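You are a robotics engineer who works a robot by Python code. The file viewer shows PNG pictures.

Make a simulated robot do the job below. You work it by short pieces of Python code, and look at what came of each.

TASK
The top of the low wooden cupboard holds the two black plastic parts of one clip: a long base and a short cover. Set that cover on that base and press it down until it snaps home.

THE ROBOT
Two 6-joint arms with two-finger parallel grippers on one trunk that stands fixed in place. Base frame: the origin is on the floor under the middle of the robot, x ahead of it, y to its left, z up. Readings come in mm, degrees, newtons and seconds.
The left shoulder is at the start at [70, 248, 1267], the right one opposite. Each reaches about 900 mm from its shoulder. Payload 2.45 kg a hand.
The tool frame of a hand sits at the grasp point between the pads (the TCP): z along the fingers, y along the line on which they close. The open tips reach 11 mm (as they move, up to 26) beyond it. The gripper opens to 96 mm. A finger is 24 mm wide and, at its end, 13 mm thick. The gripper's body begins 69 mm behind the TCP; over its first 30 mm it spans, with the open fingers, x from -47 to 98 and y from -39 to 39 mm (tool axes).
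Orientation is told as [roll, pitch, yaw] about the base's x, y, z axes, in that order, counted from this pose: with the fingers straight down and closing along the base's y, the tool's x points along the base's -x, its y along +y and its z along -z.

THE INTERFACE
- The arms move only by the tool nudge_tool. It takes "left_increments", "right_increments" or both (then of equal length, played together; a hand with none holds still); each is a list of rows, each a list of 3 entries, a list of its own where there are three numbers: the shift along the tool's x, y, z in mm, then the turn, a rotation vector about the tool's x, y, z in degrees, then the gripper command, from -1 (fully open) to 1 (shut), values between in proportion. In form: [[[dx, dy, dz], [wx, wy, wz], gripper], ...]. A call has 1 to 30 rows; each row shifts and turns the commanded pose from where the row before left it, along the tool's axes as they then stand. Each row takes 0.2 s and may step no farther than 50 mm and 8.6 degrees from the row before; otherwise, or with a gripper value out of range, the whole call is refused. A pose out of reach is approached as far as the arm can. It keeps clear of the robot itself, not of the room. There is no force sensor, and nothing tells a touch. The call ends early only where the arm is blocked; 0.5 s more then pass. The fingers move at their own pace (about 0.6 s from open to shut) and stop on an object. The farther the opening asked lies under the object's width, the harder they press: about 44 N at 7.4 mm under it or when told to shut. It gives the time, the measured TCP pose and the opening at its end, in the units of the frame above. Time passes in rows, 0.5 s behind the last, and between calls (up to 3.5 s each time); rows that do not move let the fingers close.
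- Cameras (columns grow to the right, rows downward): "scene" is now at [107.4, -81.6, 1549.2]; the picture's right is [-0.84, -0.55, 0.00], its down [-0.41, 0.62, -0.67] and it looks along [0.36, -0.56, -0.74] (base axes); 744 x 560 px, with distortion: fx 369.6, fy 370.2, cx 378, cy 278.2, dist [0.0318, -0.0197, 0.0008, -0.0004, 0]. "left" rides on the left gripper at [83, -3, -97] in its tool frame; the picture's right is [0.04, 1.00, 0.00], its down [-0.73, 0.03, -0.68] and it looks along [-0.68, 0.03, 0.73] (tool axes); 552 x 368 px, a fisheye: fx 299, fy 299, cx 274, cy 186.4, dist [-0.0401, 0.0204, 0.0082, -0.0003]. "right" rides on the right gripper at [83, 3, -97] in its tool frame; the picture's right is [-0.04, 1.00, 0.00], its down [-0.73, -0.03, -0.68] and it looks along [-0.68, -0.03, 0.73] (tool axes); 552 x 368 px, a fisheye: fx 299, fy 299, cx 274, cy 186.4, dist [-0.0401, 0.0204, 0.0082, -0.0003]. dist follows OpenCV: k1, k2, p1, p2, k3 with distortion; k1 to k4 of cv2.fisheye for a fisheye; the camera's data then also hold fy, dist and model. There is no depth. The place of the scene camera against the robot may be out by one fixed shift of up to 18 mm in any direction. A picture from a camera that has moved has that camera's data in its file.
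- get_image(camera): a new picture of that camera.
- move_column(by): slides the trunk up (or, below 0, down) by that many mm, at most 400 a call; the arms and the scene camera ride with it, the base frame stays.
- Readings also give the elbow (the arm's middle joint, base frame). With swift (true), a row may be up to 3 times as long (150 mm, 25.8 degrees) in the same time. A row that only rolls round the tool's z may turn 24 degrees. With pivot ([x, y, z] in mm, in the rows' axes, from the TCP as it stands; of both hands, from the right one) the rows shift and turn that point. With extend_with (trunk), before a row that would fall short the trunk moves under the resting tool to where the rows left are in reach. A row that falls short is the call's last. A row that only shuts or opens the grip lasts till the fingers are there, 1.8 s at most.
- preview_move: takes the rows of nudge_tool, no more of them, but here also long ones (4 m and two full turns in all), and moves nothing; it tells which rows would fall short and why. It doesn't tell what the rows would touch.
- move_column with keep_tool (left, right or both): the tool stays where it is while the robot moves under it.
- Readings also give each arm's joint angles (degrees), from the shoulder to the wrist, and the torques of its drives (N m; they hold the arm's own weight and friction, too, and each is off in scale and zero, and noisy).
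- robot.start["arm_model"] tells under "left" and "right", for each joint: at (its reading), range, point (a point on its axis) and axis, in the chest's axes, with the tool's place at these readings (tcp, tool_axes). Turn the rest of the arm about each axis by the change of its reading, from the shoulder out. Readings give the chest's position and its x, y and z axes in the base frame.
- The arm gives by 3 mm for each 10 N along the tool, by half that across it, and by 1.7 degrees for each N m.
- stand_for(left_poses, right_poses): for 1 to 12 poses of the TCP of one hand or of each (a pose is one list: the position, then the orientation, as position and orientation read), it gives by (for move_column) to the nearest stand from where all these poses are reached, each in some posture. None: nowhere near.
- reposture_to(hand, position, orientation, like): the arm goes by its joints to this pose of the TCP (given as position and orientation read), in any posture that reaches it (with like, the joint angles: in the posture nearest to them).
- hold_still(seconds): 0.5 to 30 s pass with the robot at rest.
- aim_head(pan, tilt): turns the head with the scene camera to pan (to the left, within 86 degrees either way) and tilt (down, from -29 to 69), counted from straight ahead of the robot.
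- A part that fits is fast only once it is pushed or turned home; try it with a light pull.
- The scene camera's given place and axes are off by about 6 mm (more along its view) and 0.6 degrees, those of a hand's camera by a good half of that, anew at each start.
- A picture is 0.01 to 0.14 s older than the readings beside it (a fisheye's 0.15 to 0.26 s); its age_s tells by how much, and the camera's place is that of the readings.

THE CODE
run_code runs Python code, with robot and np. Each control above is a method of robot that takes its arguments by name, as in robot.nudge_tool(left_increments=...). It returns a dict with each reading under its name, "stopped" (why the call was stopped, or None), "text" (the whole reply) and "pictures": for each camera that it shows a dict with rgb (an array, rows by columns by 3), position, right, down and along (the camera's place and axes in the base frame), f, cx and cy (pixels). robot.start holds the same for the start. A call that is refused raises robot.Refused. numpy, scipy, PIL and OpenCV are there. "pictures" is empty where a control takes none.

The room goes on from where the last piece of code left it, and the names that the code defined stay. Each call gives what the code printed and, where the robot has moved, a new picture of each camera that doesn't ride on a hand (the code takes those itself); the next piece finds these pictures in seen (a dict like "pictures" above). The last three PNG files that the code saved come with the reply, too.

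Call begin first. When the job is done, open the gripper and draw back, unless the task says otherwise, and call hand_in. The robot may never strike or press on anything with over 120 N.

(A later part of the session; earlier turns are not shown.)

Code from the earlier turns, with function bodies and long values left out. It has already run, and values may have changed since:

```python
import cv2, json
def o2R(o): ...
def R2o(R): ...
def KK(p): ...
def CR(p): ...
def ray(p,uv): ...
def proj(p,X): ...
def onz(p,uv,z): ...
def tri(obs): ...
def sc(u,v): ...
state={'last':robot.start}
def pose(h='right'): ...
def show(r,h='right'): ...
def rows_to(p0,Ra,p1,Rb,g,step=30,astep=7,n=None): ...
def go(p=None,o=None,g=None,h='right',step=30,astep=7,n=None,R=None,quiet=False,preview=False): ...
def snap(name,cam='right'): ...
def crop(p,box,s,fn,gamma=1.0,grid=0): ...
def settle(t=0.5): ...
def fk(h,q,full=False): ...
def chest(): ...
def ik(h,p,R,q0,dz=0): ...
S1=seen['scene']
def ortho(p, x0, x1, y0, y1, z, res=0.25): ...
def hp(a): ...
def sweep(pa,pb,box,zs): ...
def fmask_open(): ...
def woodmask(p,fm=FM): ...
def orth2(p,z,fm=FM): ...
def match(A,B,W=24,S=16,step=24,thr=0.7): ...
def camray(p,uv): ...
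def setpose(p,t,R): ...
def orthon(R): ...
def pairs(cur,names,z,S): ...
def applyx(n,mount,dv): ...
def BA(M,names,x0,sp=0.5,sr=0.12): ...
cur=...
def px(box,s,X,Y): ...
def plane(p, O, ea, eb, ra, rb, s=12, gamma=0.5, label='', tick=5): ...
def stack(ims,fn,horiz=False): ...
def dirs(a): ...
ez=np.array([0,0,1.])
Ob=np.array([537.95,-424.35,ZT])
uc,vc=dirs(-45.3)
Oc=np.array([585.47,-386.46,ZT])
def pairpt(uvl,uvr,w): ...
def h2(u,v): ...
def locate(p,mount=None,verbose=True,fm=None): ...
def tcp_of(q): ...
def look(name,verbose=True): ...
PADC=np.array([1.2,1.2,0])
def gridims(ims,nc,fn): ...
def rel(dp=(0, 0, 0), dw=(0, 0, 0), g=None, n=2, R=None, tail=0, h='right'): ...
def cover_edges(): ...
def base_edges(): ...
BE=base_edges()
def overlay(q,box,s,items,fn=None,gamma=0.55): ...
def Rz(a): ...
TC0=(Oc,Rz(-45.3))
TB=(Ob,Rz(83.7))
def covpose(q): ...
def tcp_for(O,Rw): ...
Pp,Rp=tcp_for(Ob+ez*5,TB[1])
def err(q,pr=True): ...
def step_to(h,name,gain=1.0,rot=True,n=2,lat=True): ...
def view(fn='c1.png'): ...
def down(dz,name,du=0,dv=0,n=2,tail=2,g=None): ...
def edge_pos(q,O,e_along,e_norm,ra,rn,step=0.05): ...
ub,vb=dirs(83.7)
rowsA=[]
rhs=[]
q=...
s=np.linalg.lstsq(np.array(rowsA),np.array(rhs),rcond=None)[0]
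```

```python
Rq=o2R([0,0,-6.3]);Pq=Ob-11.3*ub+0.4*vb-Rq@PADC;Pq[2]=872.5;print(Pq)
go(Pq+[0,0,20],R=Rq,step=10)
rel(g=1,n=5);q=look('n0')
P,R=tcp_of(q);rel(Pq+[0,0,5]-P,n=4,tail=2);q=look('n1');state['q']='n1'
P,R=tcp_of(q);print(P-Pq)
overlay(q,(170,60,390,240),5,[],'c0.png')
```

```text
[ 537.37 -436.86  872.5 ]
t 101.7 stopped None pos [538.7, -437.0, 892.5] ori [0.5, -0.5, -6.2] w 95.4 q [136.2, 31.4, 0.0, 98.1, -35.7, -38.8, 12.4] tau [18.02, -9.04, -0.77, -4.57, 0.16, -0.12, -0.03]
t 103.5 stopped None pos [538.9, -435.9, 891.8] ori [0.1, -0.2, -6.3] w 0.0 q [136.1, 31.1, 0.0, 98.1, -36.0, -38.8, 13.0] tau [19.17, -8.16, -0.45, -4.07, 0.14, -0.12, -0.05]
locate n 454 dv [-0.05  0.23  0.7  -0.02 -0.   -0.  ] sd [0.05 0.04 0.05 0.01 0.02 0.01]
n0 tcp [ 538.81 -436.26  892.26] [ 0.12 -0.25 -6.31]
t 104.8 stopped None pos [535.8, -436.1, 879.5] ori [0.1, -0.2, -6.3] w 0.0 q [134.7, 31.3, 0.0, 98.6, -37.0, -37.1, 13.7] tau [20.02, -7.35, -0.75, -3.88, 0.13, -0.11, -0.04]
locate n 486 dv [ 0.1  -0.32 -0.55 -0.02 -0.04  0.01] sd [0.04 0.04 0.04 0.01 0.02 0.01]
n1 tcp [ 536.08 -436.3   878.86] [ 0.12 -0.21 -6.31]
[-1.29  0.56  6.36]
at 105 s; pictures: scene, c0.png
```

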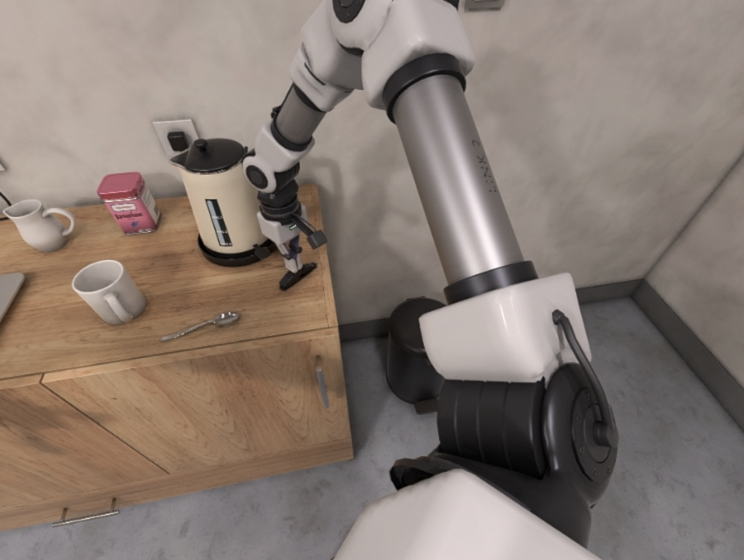

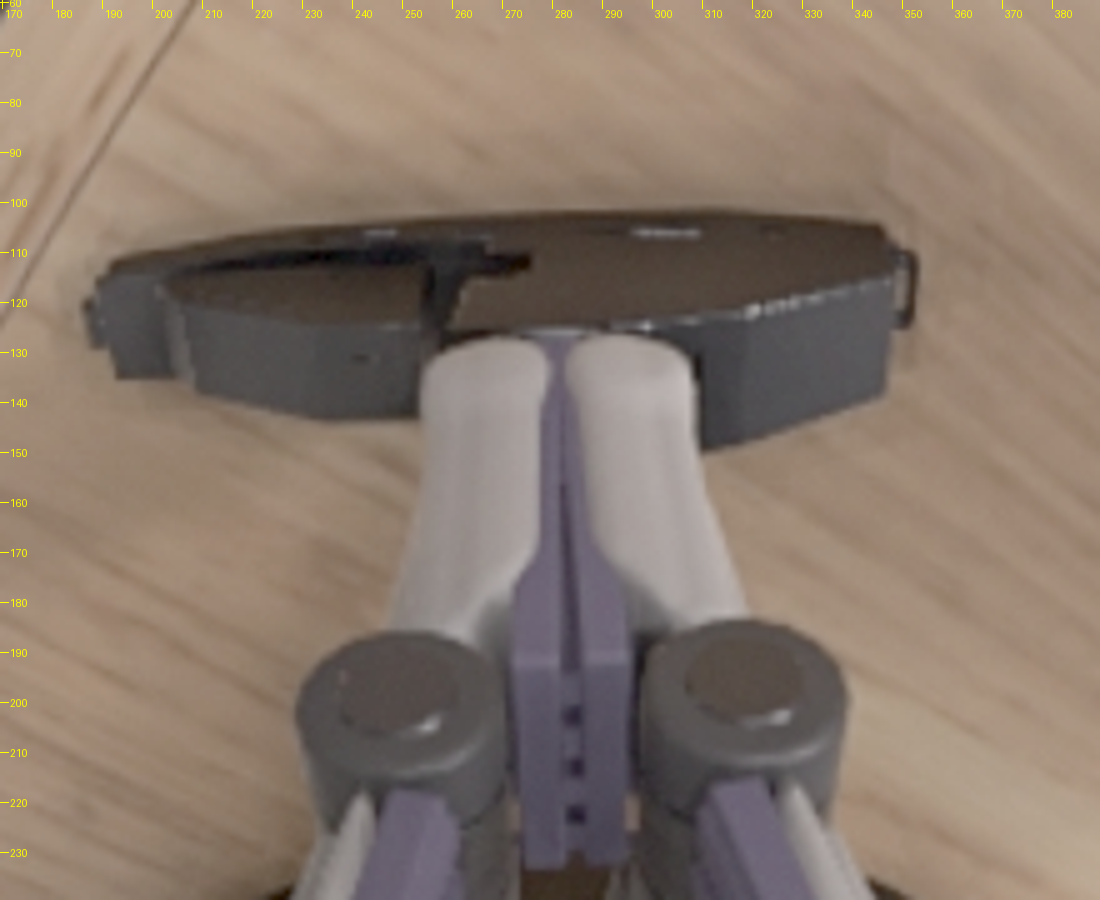

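```python
def dn(dz,name,dx=0,dy=0,n=2,tail=2):
    r=rel((dx,dy,-dz),n=n,tail=tail);q=look(name,False);state['q']=name;return r
dn(3,'n2',dx=1.0,dy=-0.5);dn(2.5,'n3');dn(2.5,'n4');dn(2.5,'n5')
overlay(cur['n5'],(170,60,390,240),5,[],'c0.png')
```

```text
t 105.7 stopped None pos [536.1, -436.8, 876.6] ori [0.1, -0.2, -6.3] w 0.0 q [134.2, 31.4, 0.0, 98.4, -37.0, -36.7, 13.6] tau [19.68, -7.68, -0.59, -3.93, 0.06, -0.09, 0.02]
n2 tcp [ 536.46 -436.98  875.37] [ 0.12 -0.2  -6.31]
t 106.7 stopped None pos [536.3, -437.2, 873.7] ori [0.1, -0.2, -6.3] w 0.0 q [133.9, 31.3, 0.0, 98.4, -36.9, -36.4, 13.6] tau [18.86, -8.68, -0.71, -4.26, 0.17, -0.15, -0.08]
n3 tcp [ 535.63 -436.88  873.24] [ 0.11 -0.23 -6.31]
t 107.6 stopped None pos [536.8, -437.2, 873.2] ori [0.1, -0.2, -6.3] w 0.0 q [133.6, 31.2, 0.0, 98.1, -36.6, -36.4, 13.3] tau [16.92, -7.97, -0.54, -3.8, 0.18, 0.16, -0.08]
n4 tcp [ 536.71 -436.84  872.63] [ 0.09 -0.24 -6.34]
t 108.5 stopped None pos [537.0, -437.0, 872.9] ori [0.0, -0.4, -6.3] w 0.0 q [133.5, 31.1, 0.0, 98.1, -36.8, -36.2, 13.5] tau [14.92, -7.16, -0.6, -2.04, 0.21, -0.05, -0.01]
n5 tcp [ 536.97 -436.54  872.42] [-0.02 -0.4  -6.33]
at 109 s; pictures: scene, c0.png
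```

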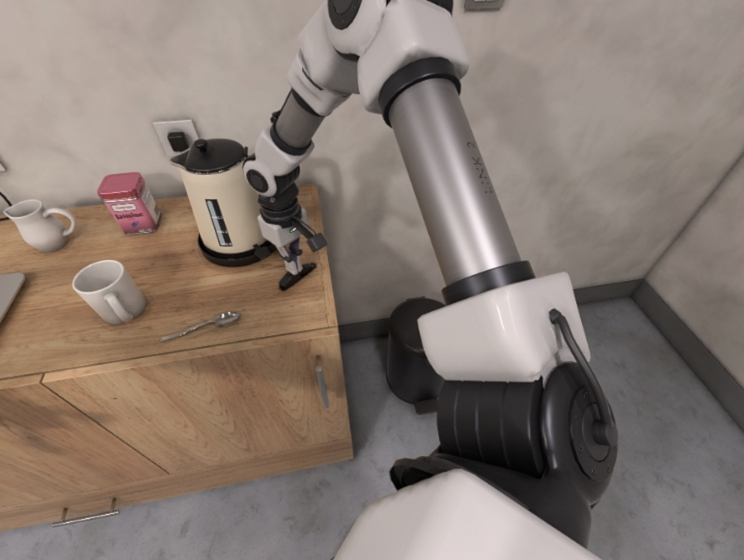

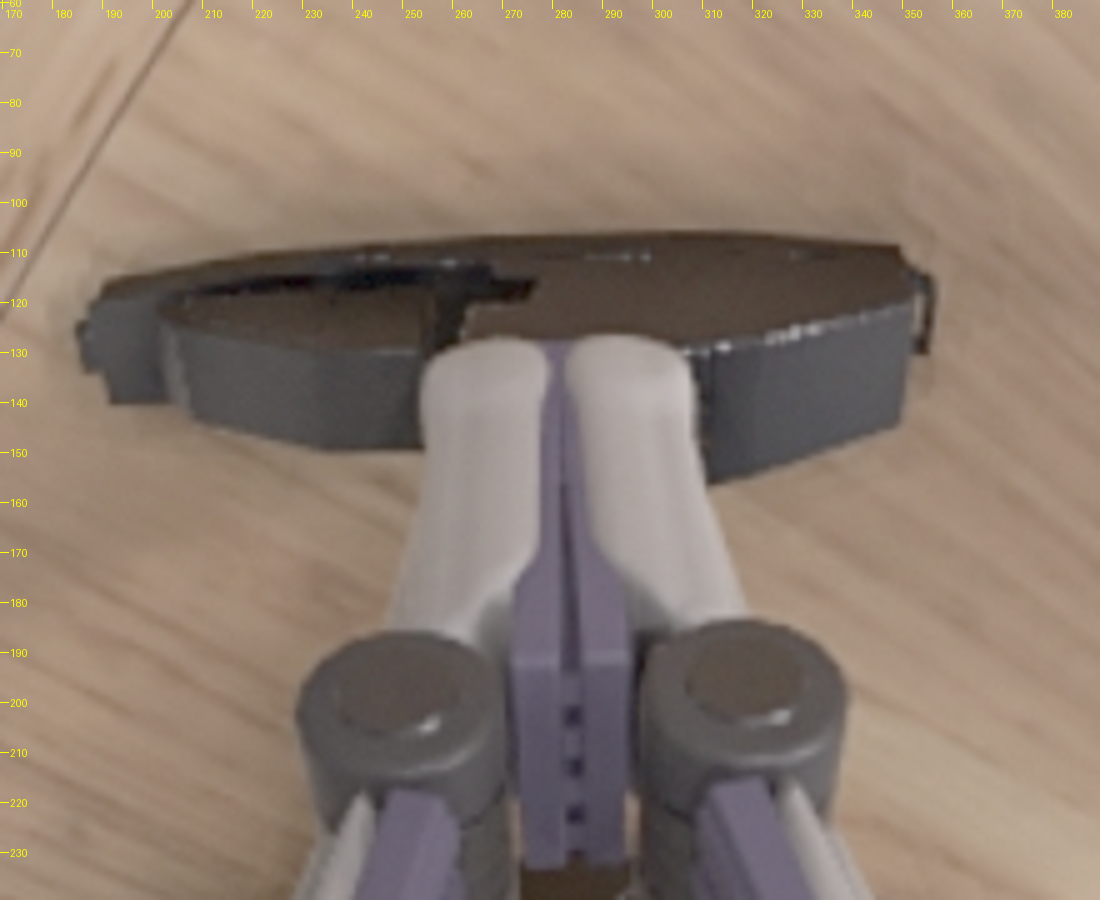

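```python
for k in range(3):
    r=dn(3.7,f'o{k}',n=3)
    P,R=tcp_of(cur[f'o{k}'])
    if r['stopped'] or np.linalg.norm(P[:2]-Pq[:2])>3: print('halt');break
overlay(cur[state['q']],(170,60,390,240),5,[],'c0.png')
dn(-(3.7*(k+1)+1),'o5',n=5)
dn(-20,'o6',n=4)
overlay(cur['o6'],(170,60,390,240),5,[],'c1.png')
```

```text
t 109.6 stopped None pos [537.5, -436.8, 872.7] ori [0.0, -0.4, -6.4] w 0.0 q [133.2, 31.0, 0.0, 97.7, -36.4, -36.3, 13.2] tau [11.94, -5.84, -0.7, -1.6, -0.03, 0.09, 0.01]
o0 tcp [ 537.4  -436.31  872.13] [-0.02 -0.35 -6.34]
t 111.2 stopped None pos [538.4, -436.5, 872.2] ori [-0.2, -0.5, -6.3] w 0.0 q [133.1, 30.9, 0.0, 97.7, -36.4, -36.1, 13.3] tau [8.04, -5.11, -0.73, -1.14, -0.02, 0.39, 0.06]
o1 tcp [ 537.47 -435.91  871.99] [-0.13 -0.58 -6.34]
t 112.5 stopped None pos [538.5, -436.4, 872.0] ori [-0.2, -0.6, -6.3] w 0.0 q [132.9, 30.9, 0.0, 97.5, -36.3, -36.0, 13.1] tau [3.74, -4.2, -0.77, 1.06, 0.1, 0.1, -0.05]
o2 tcp [ 537.75 -435.78  871.78] [-0.18 -0.6  -6.35]
t 114.0 stopped None pos [536.1, -437.3, 871.7] ori [0.1, -0.3, -6.3] w 0.0 q [133.6, 31.2, 0.0, 98.1, -36.6, -36.2, 13.3] tau [15.62, -6.57, -0.55, -2.73, -0.03, -0.2, 0.0]
o5 tcp [ 537.74 -436.37  872.48] [ 0.14 -0.35 -6.34]
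t 115.3 stopped None pos [537.3, -437.2, 890.7] ori [0.1, -0.1, -6.3] w 0.0 q [136.0, 31.4, 0.0, 98.4, -36.6, -38.5, 13.3] tau [18.53, -8.53, -0.78, -4.36, 0.14, -0.11, -0.04]
o6 tcp [ 537.38 -436.94  889.26] [ 0.11 -0.27 -6.31]
at 115 s; pictures: scene, c0.png, c1.png
```

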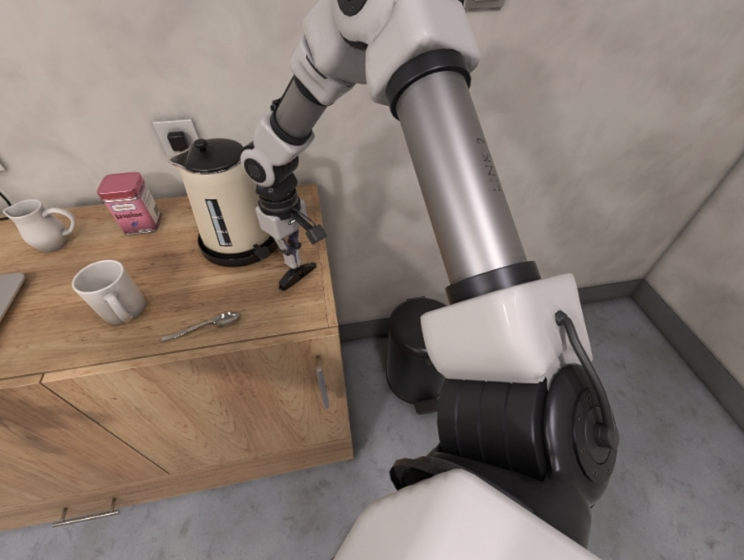

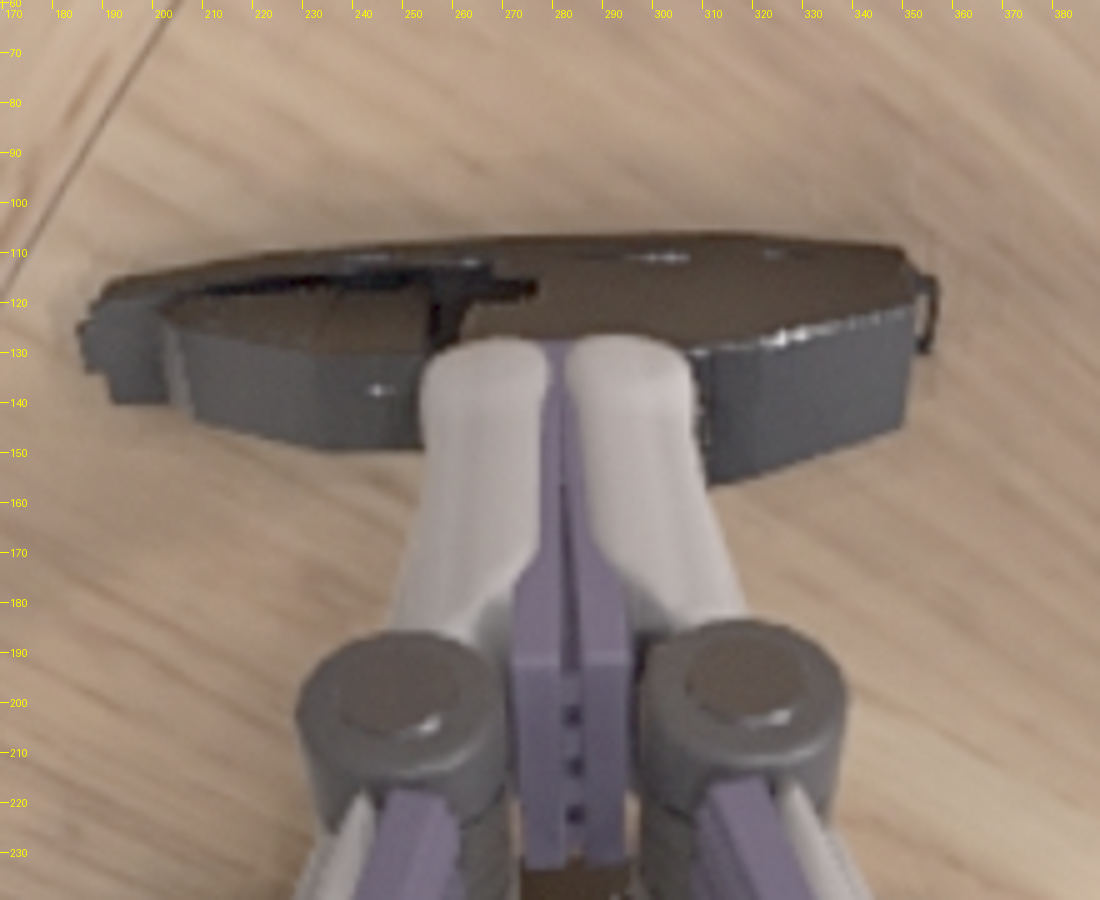

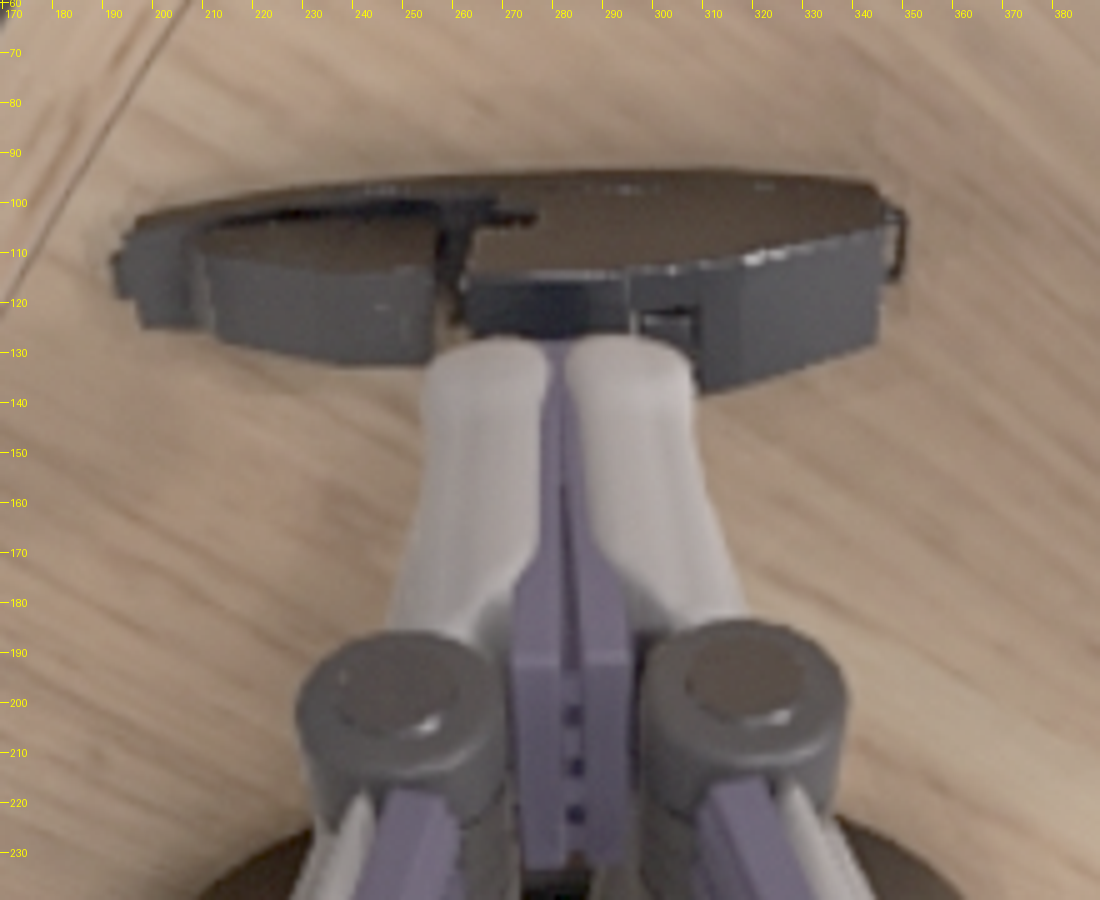

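```python
go(Pp+[0,0,45],R=Rp,g=0.35,step=12,astep=7);settle();q=look('p0',False)
P,R=tcp_of(q);tgt=Pp+[0,0.5,3.5]
rel(tgt+[0,0,18]-P,n=4,tail=2);q=look('p1',False);P,R=tcp_of(q)
rel(tgt-P,n=4,tail=2);q=look('p2',False)
overlay(q,(215,10,345,215),5,[(BE,TB,(0,255,0))],'c0.png')
```

```text
t 118.5 stopped None pos [538.2, -423.9, 898.2] ori [-0.2, -0.1, 83.9] w 31.0 q [136.9, 29.6, 0.0, 99.2, -35.1, -38.6, -76.5] tau [19.89, -7.66, -0.59, -4.21, 0.0, -0.11, -0.07]
p0 tcp [ 539.04 -424.36  898.83] [-0.37  0.01 83.81]
t 120.2 stopped None pos [539.5, -426.5, 876.3] ori [-0.2, -0.1, 83.8] w 31.0 q [133.9, 29.5, 0.0, 98.7, -35.1, -36.2, -76.5] tau [19.38, -8.17, -0.66, -4.22, 0.11, 0.02, 0.0]
p1 tcp [ 539.94 -425.34  877.15] [-0.16  0.06 83.84]
t 121.6 stopped None pos [537.5, -425.4, 858.7] ori [-0.2, -0.1, 83.8] w 31.0 q [131.6, 29.5, 0.0, 98.6, -35.6, -33.8, -76.2] tau [19.12, -7.8, -0.55, -4.25, 0.16, -0.02, -0.07]
p2 tcp [ 538.86 -426.18  858.57] [-0.25  0.05 83.85]
at 122 s; pictures: scene, c0.png
```

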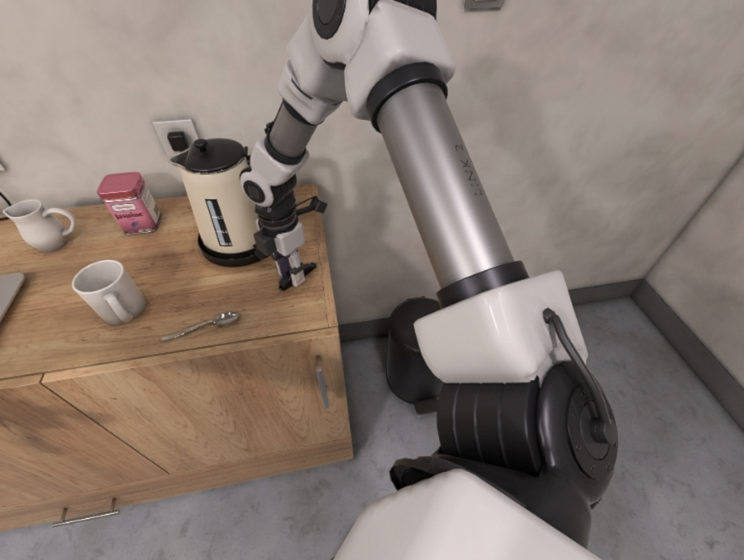

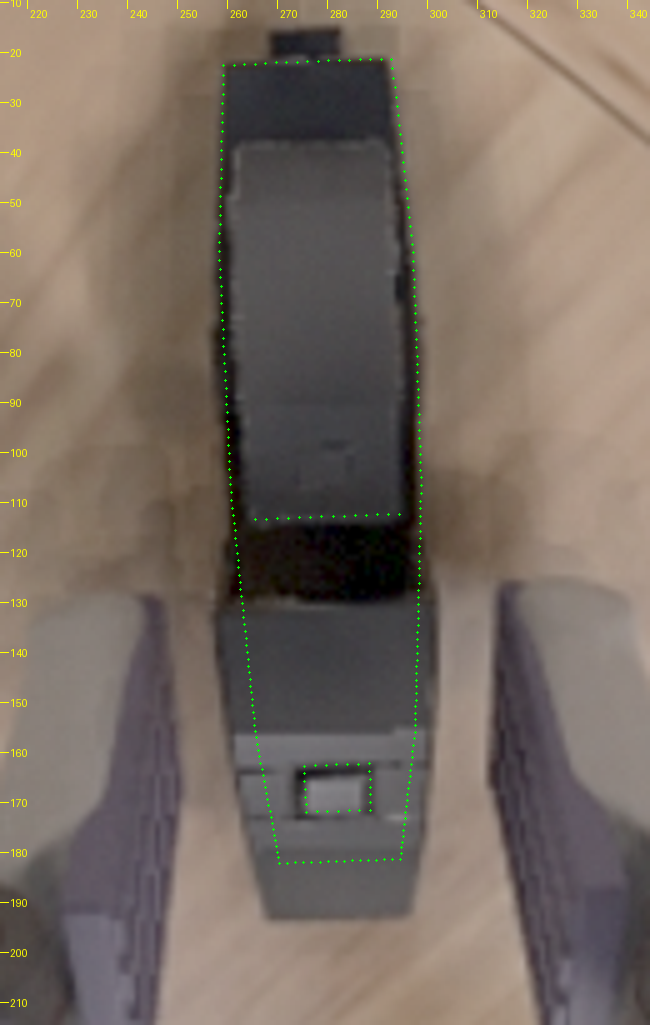

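```python
rel(g=0.55,n=3);rel(g=0.73,n=4);q=look('p3',False);z0=tcp_of(q)[0][2]
rel((0,0,11),n=4,tail=3);q=look('p4',False)
stack([overlay(cur[n],(230,10,330,205),5,[(BE,TB,(0,255,0))]) for n in ['p3','p4']],'c0.png',True)
z=tcp_of(q)[0][2];rel((0,0,z0+1.5-z),n=4,tail=2);q=look('p5',False)
z=tcp_of(q)[0][2];rel((0,0,z0-0.6-z),n=3,tail=2);q=look('p6',False)
```

```text
t 122.6 stopped None pos [537.6, -425.8, 858.4] ori [-0.1, -0.2, 83.8] w 21.9 q [131.5, 29.5, 0.0, 98.5, -35.4, -33.9, -76.3] tau [19.88, -7.07, -0.64, -3.96, 0.14, -0.09, -0.04]
t 123.9 stopped None pos [537.4, -425.4, 858.4] ori [-0.4, 0.3, 83.8] w 19.4 q [131.6, 29.4, 0.0, 98.8, -36.2, -33.6, -75.6] tau [19.42, -7.61, -0.8, -3.81, 0.19, 0.01, -0.04]
p3 tcp [ 538.67 -426.06  858.27] [-0.39  0.28 83.84]
t 125.4 stopped None pos [537.5, -424.6, 867.9] ori [-0.3, 0.2, 83.8] w 19.4 q [133.1, 29.6, 0.0, 99.2, -36.3, -34.8, -75.5] tau [20.33, -7.12, -0.71, -4.17, 0.07, -0.05, 0.0]
p4 tcp [ 538.46 -424.55  868.5 ] [-0.4   0.31 83.85]
t 126.7 stopped None pos [536.8, -426.7, 859.9] ori [-0.4, 0.2, 83.8] w 19.4 q [132.0, 29.5, 0.0, 99.0, -36.4, -33.8, -75.5] tau [19.41, -7.35, -0.65, -4.05, 0.1, -0.08, 0.01]
p5 tcp [ 538.44 -425.15  860.5 ] [-0.42  0.3  83.84]
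t 127.8 stopped None pos [537.9, -425.8, 858.4] ori [-0.4, 0.2, 83.8] w 19.4 q [131.6, 29.5, 0.0, 98.9, -36.3, -33.5, -75.5] tau [19.49, -6.53, -0.47, -3.86, 0.0, -0.14, -0.03]
p6 tcp [ 538.48 -424.86  857.74] [-0.4   0.29 83.83]
at 128 s; pictures: scene, c0.png
```

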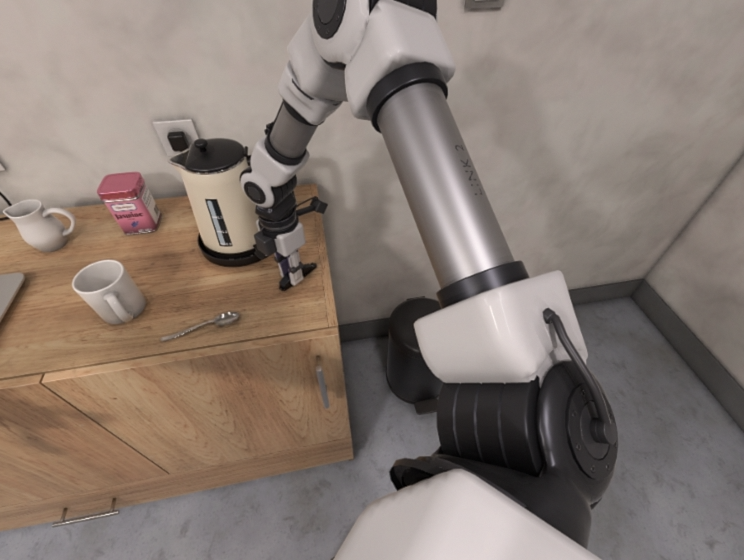

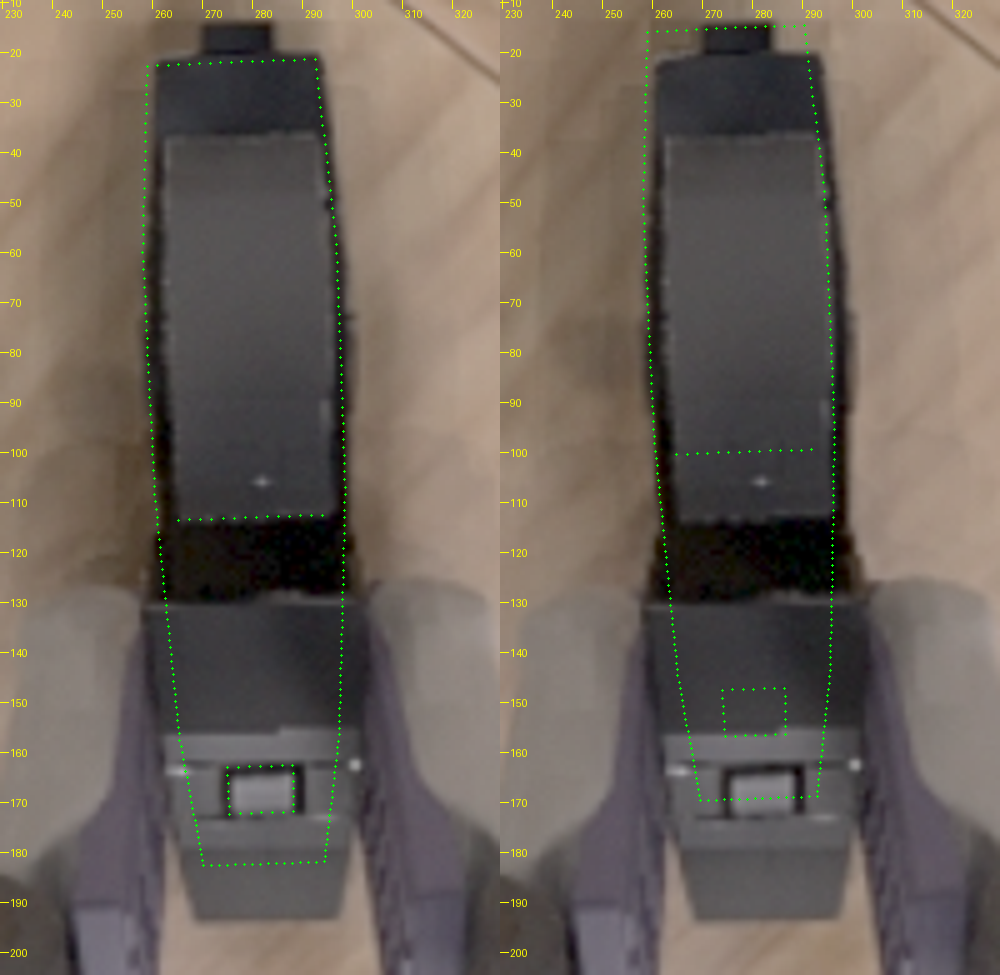

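```python
rel(g=0.3,n=4)
rel((0,0,50),n=5,tail=1)
go([495,-415,915],[0,0,0],step=15,astep=7)
go(g=-1,n=4);settle();q=look('z0',False)
stack([plane(q,Ob+vb*9,ub,ez,(-70,40),(-5,40),10,label='final')],'c1.png')
go([430,-390,990],[0,0,0],step=20);settle(1.0)
q=snap('z1');overlay(q,(0,0,552,368),2,[],'c0.png',0.8)
s=snap('zs','scene')
stack([crop(S1,(0,110,340,360),2,None),crop(s,(0,110,340,360),2,None)],'c2.png',True)
```

```text
t 129.0 stopped None pos [537.8, -426.3, 858.1] ori [-0.3, 0.1, 83.9] w 33.3 q [131.6, 29.6, 0.0, 98.8, -36.2, -33.6, -75.7] tau [20.07, -7.17, -0.58, -4.02, 0.12, -0.09, -0.06]
t 130.6 stopped None pos [536.1, -426.4, 909.3] ori [-0.3, 0.1, 83.9] w 33.3 q [138.3, 30.0, 0.0, 99.6, -35.8, -39.7, -76.0] tau [18.31, -8.61, -0.51, -4.5, 0.19, -0.11, -0.13]
t 133.4 stopped None pos [495.3, -415.6, 913.9] ori [0.2, 0.1, -0.6] w 33.3 q [143.7, 33.1, 0.0, 108.8, -44.4, -38.7, 16.7] tau [16.32, -9.56, -0.62, -3.78, 0.21, -0.08, -0.04]
t 134.8 stopped None pos [495.8, -414.5, 913.5] ori [0.1, 0.2, -0.2] w 96.0 q [143.6, 33.0, 0.0, 108.8, -44.4, -38.6, 16.5] tau [17.17, -8.79, -0.49, -3.64, 0.14, -0.09, -0.06]
z0 tcp [ 496.69 -414.62  913.33] [ 0.07  0.16 -0.2 ]
t 137.0 stopped None pos [430.2, -389.9, 989.5] ori [-0.1, -0.2, -0.2] w 96.0 q [161.6, 36.6, 0.0, 122.3, -50.4, -47.3, 26.0] tau [12.45, -11.0, -0.38, -4.02, 0.05, -0.04, -0.04]
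at 138 s; pictures: scene, c1.png, c0.png, c2.png
```

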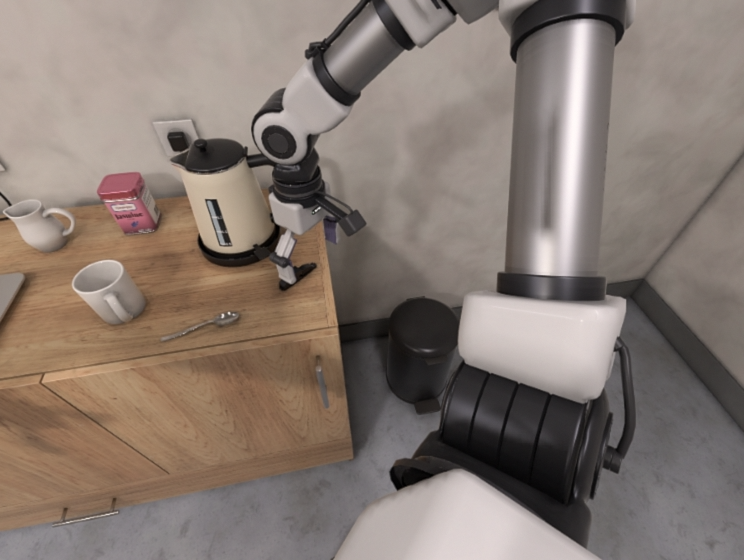

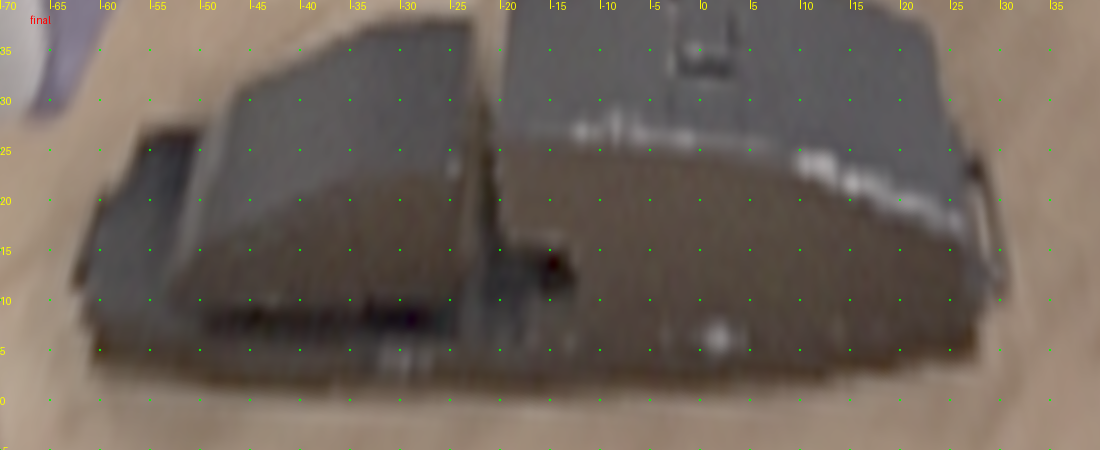

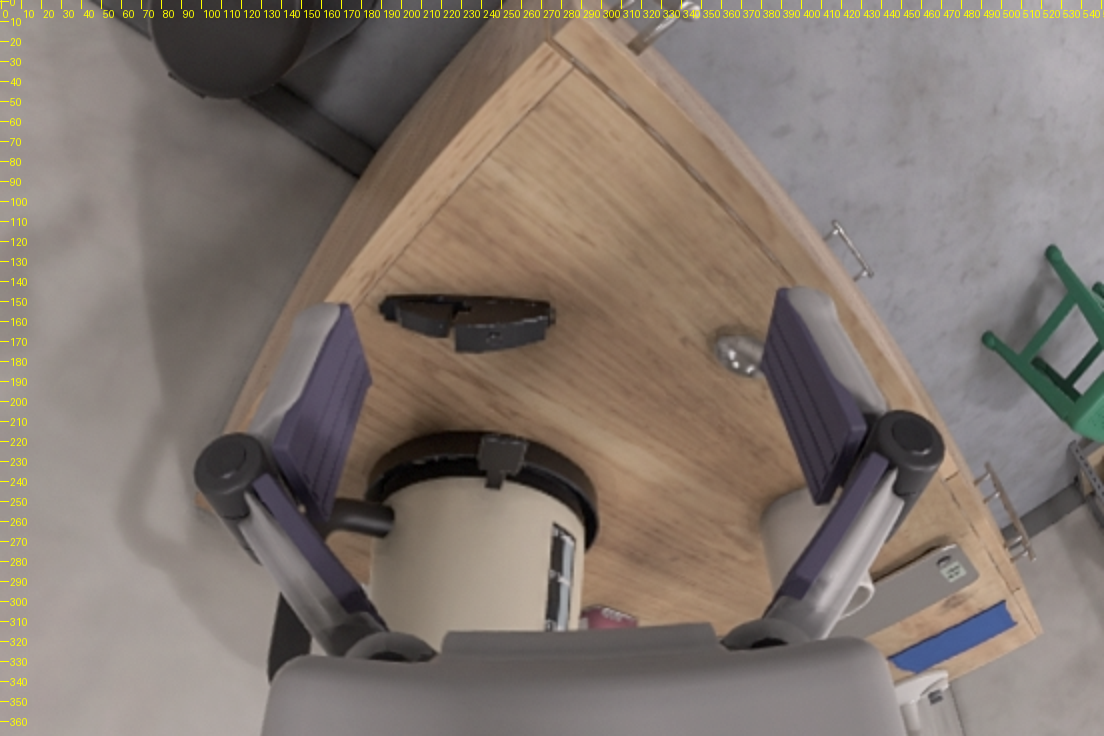

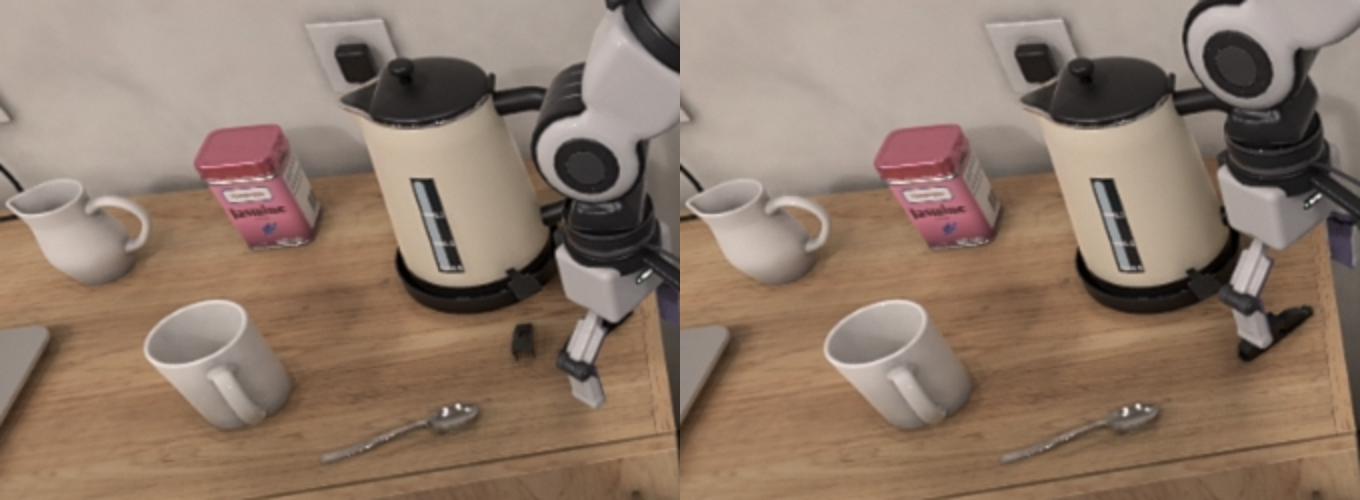

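Request:
hand_in()

```text
Handed in.
```

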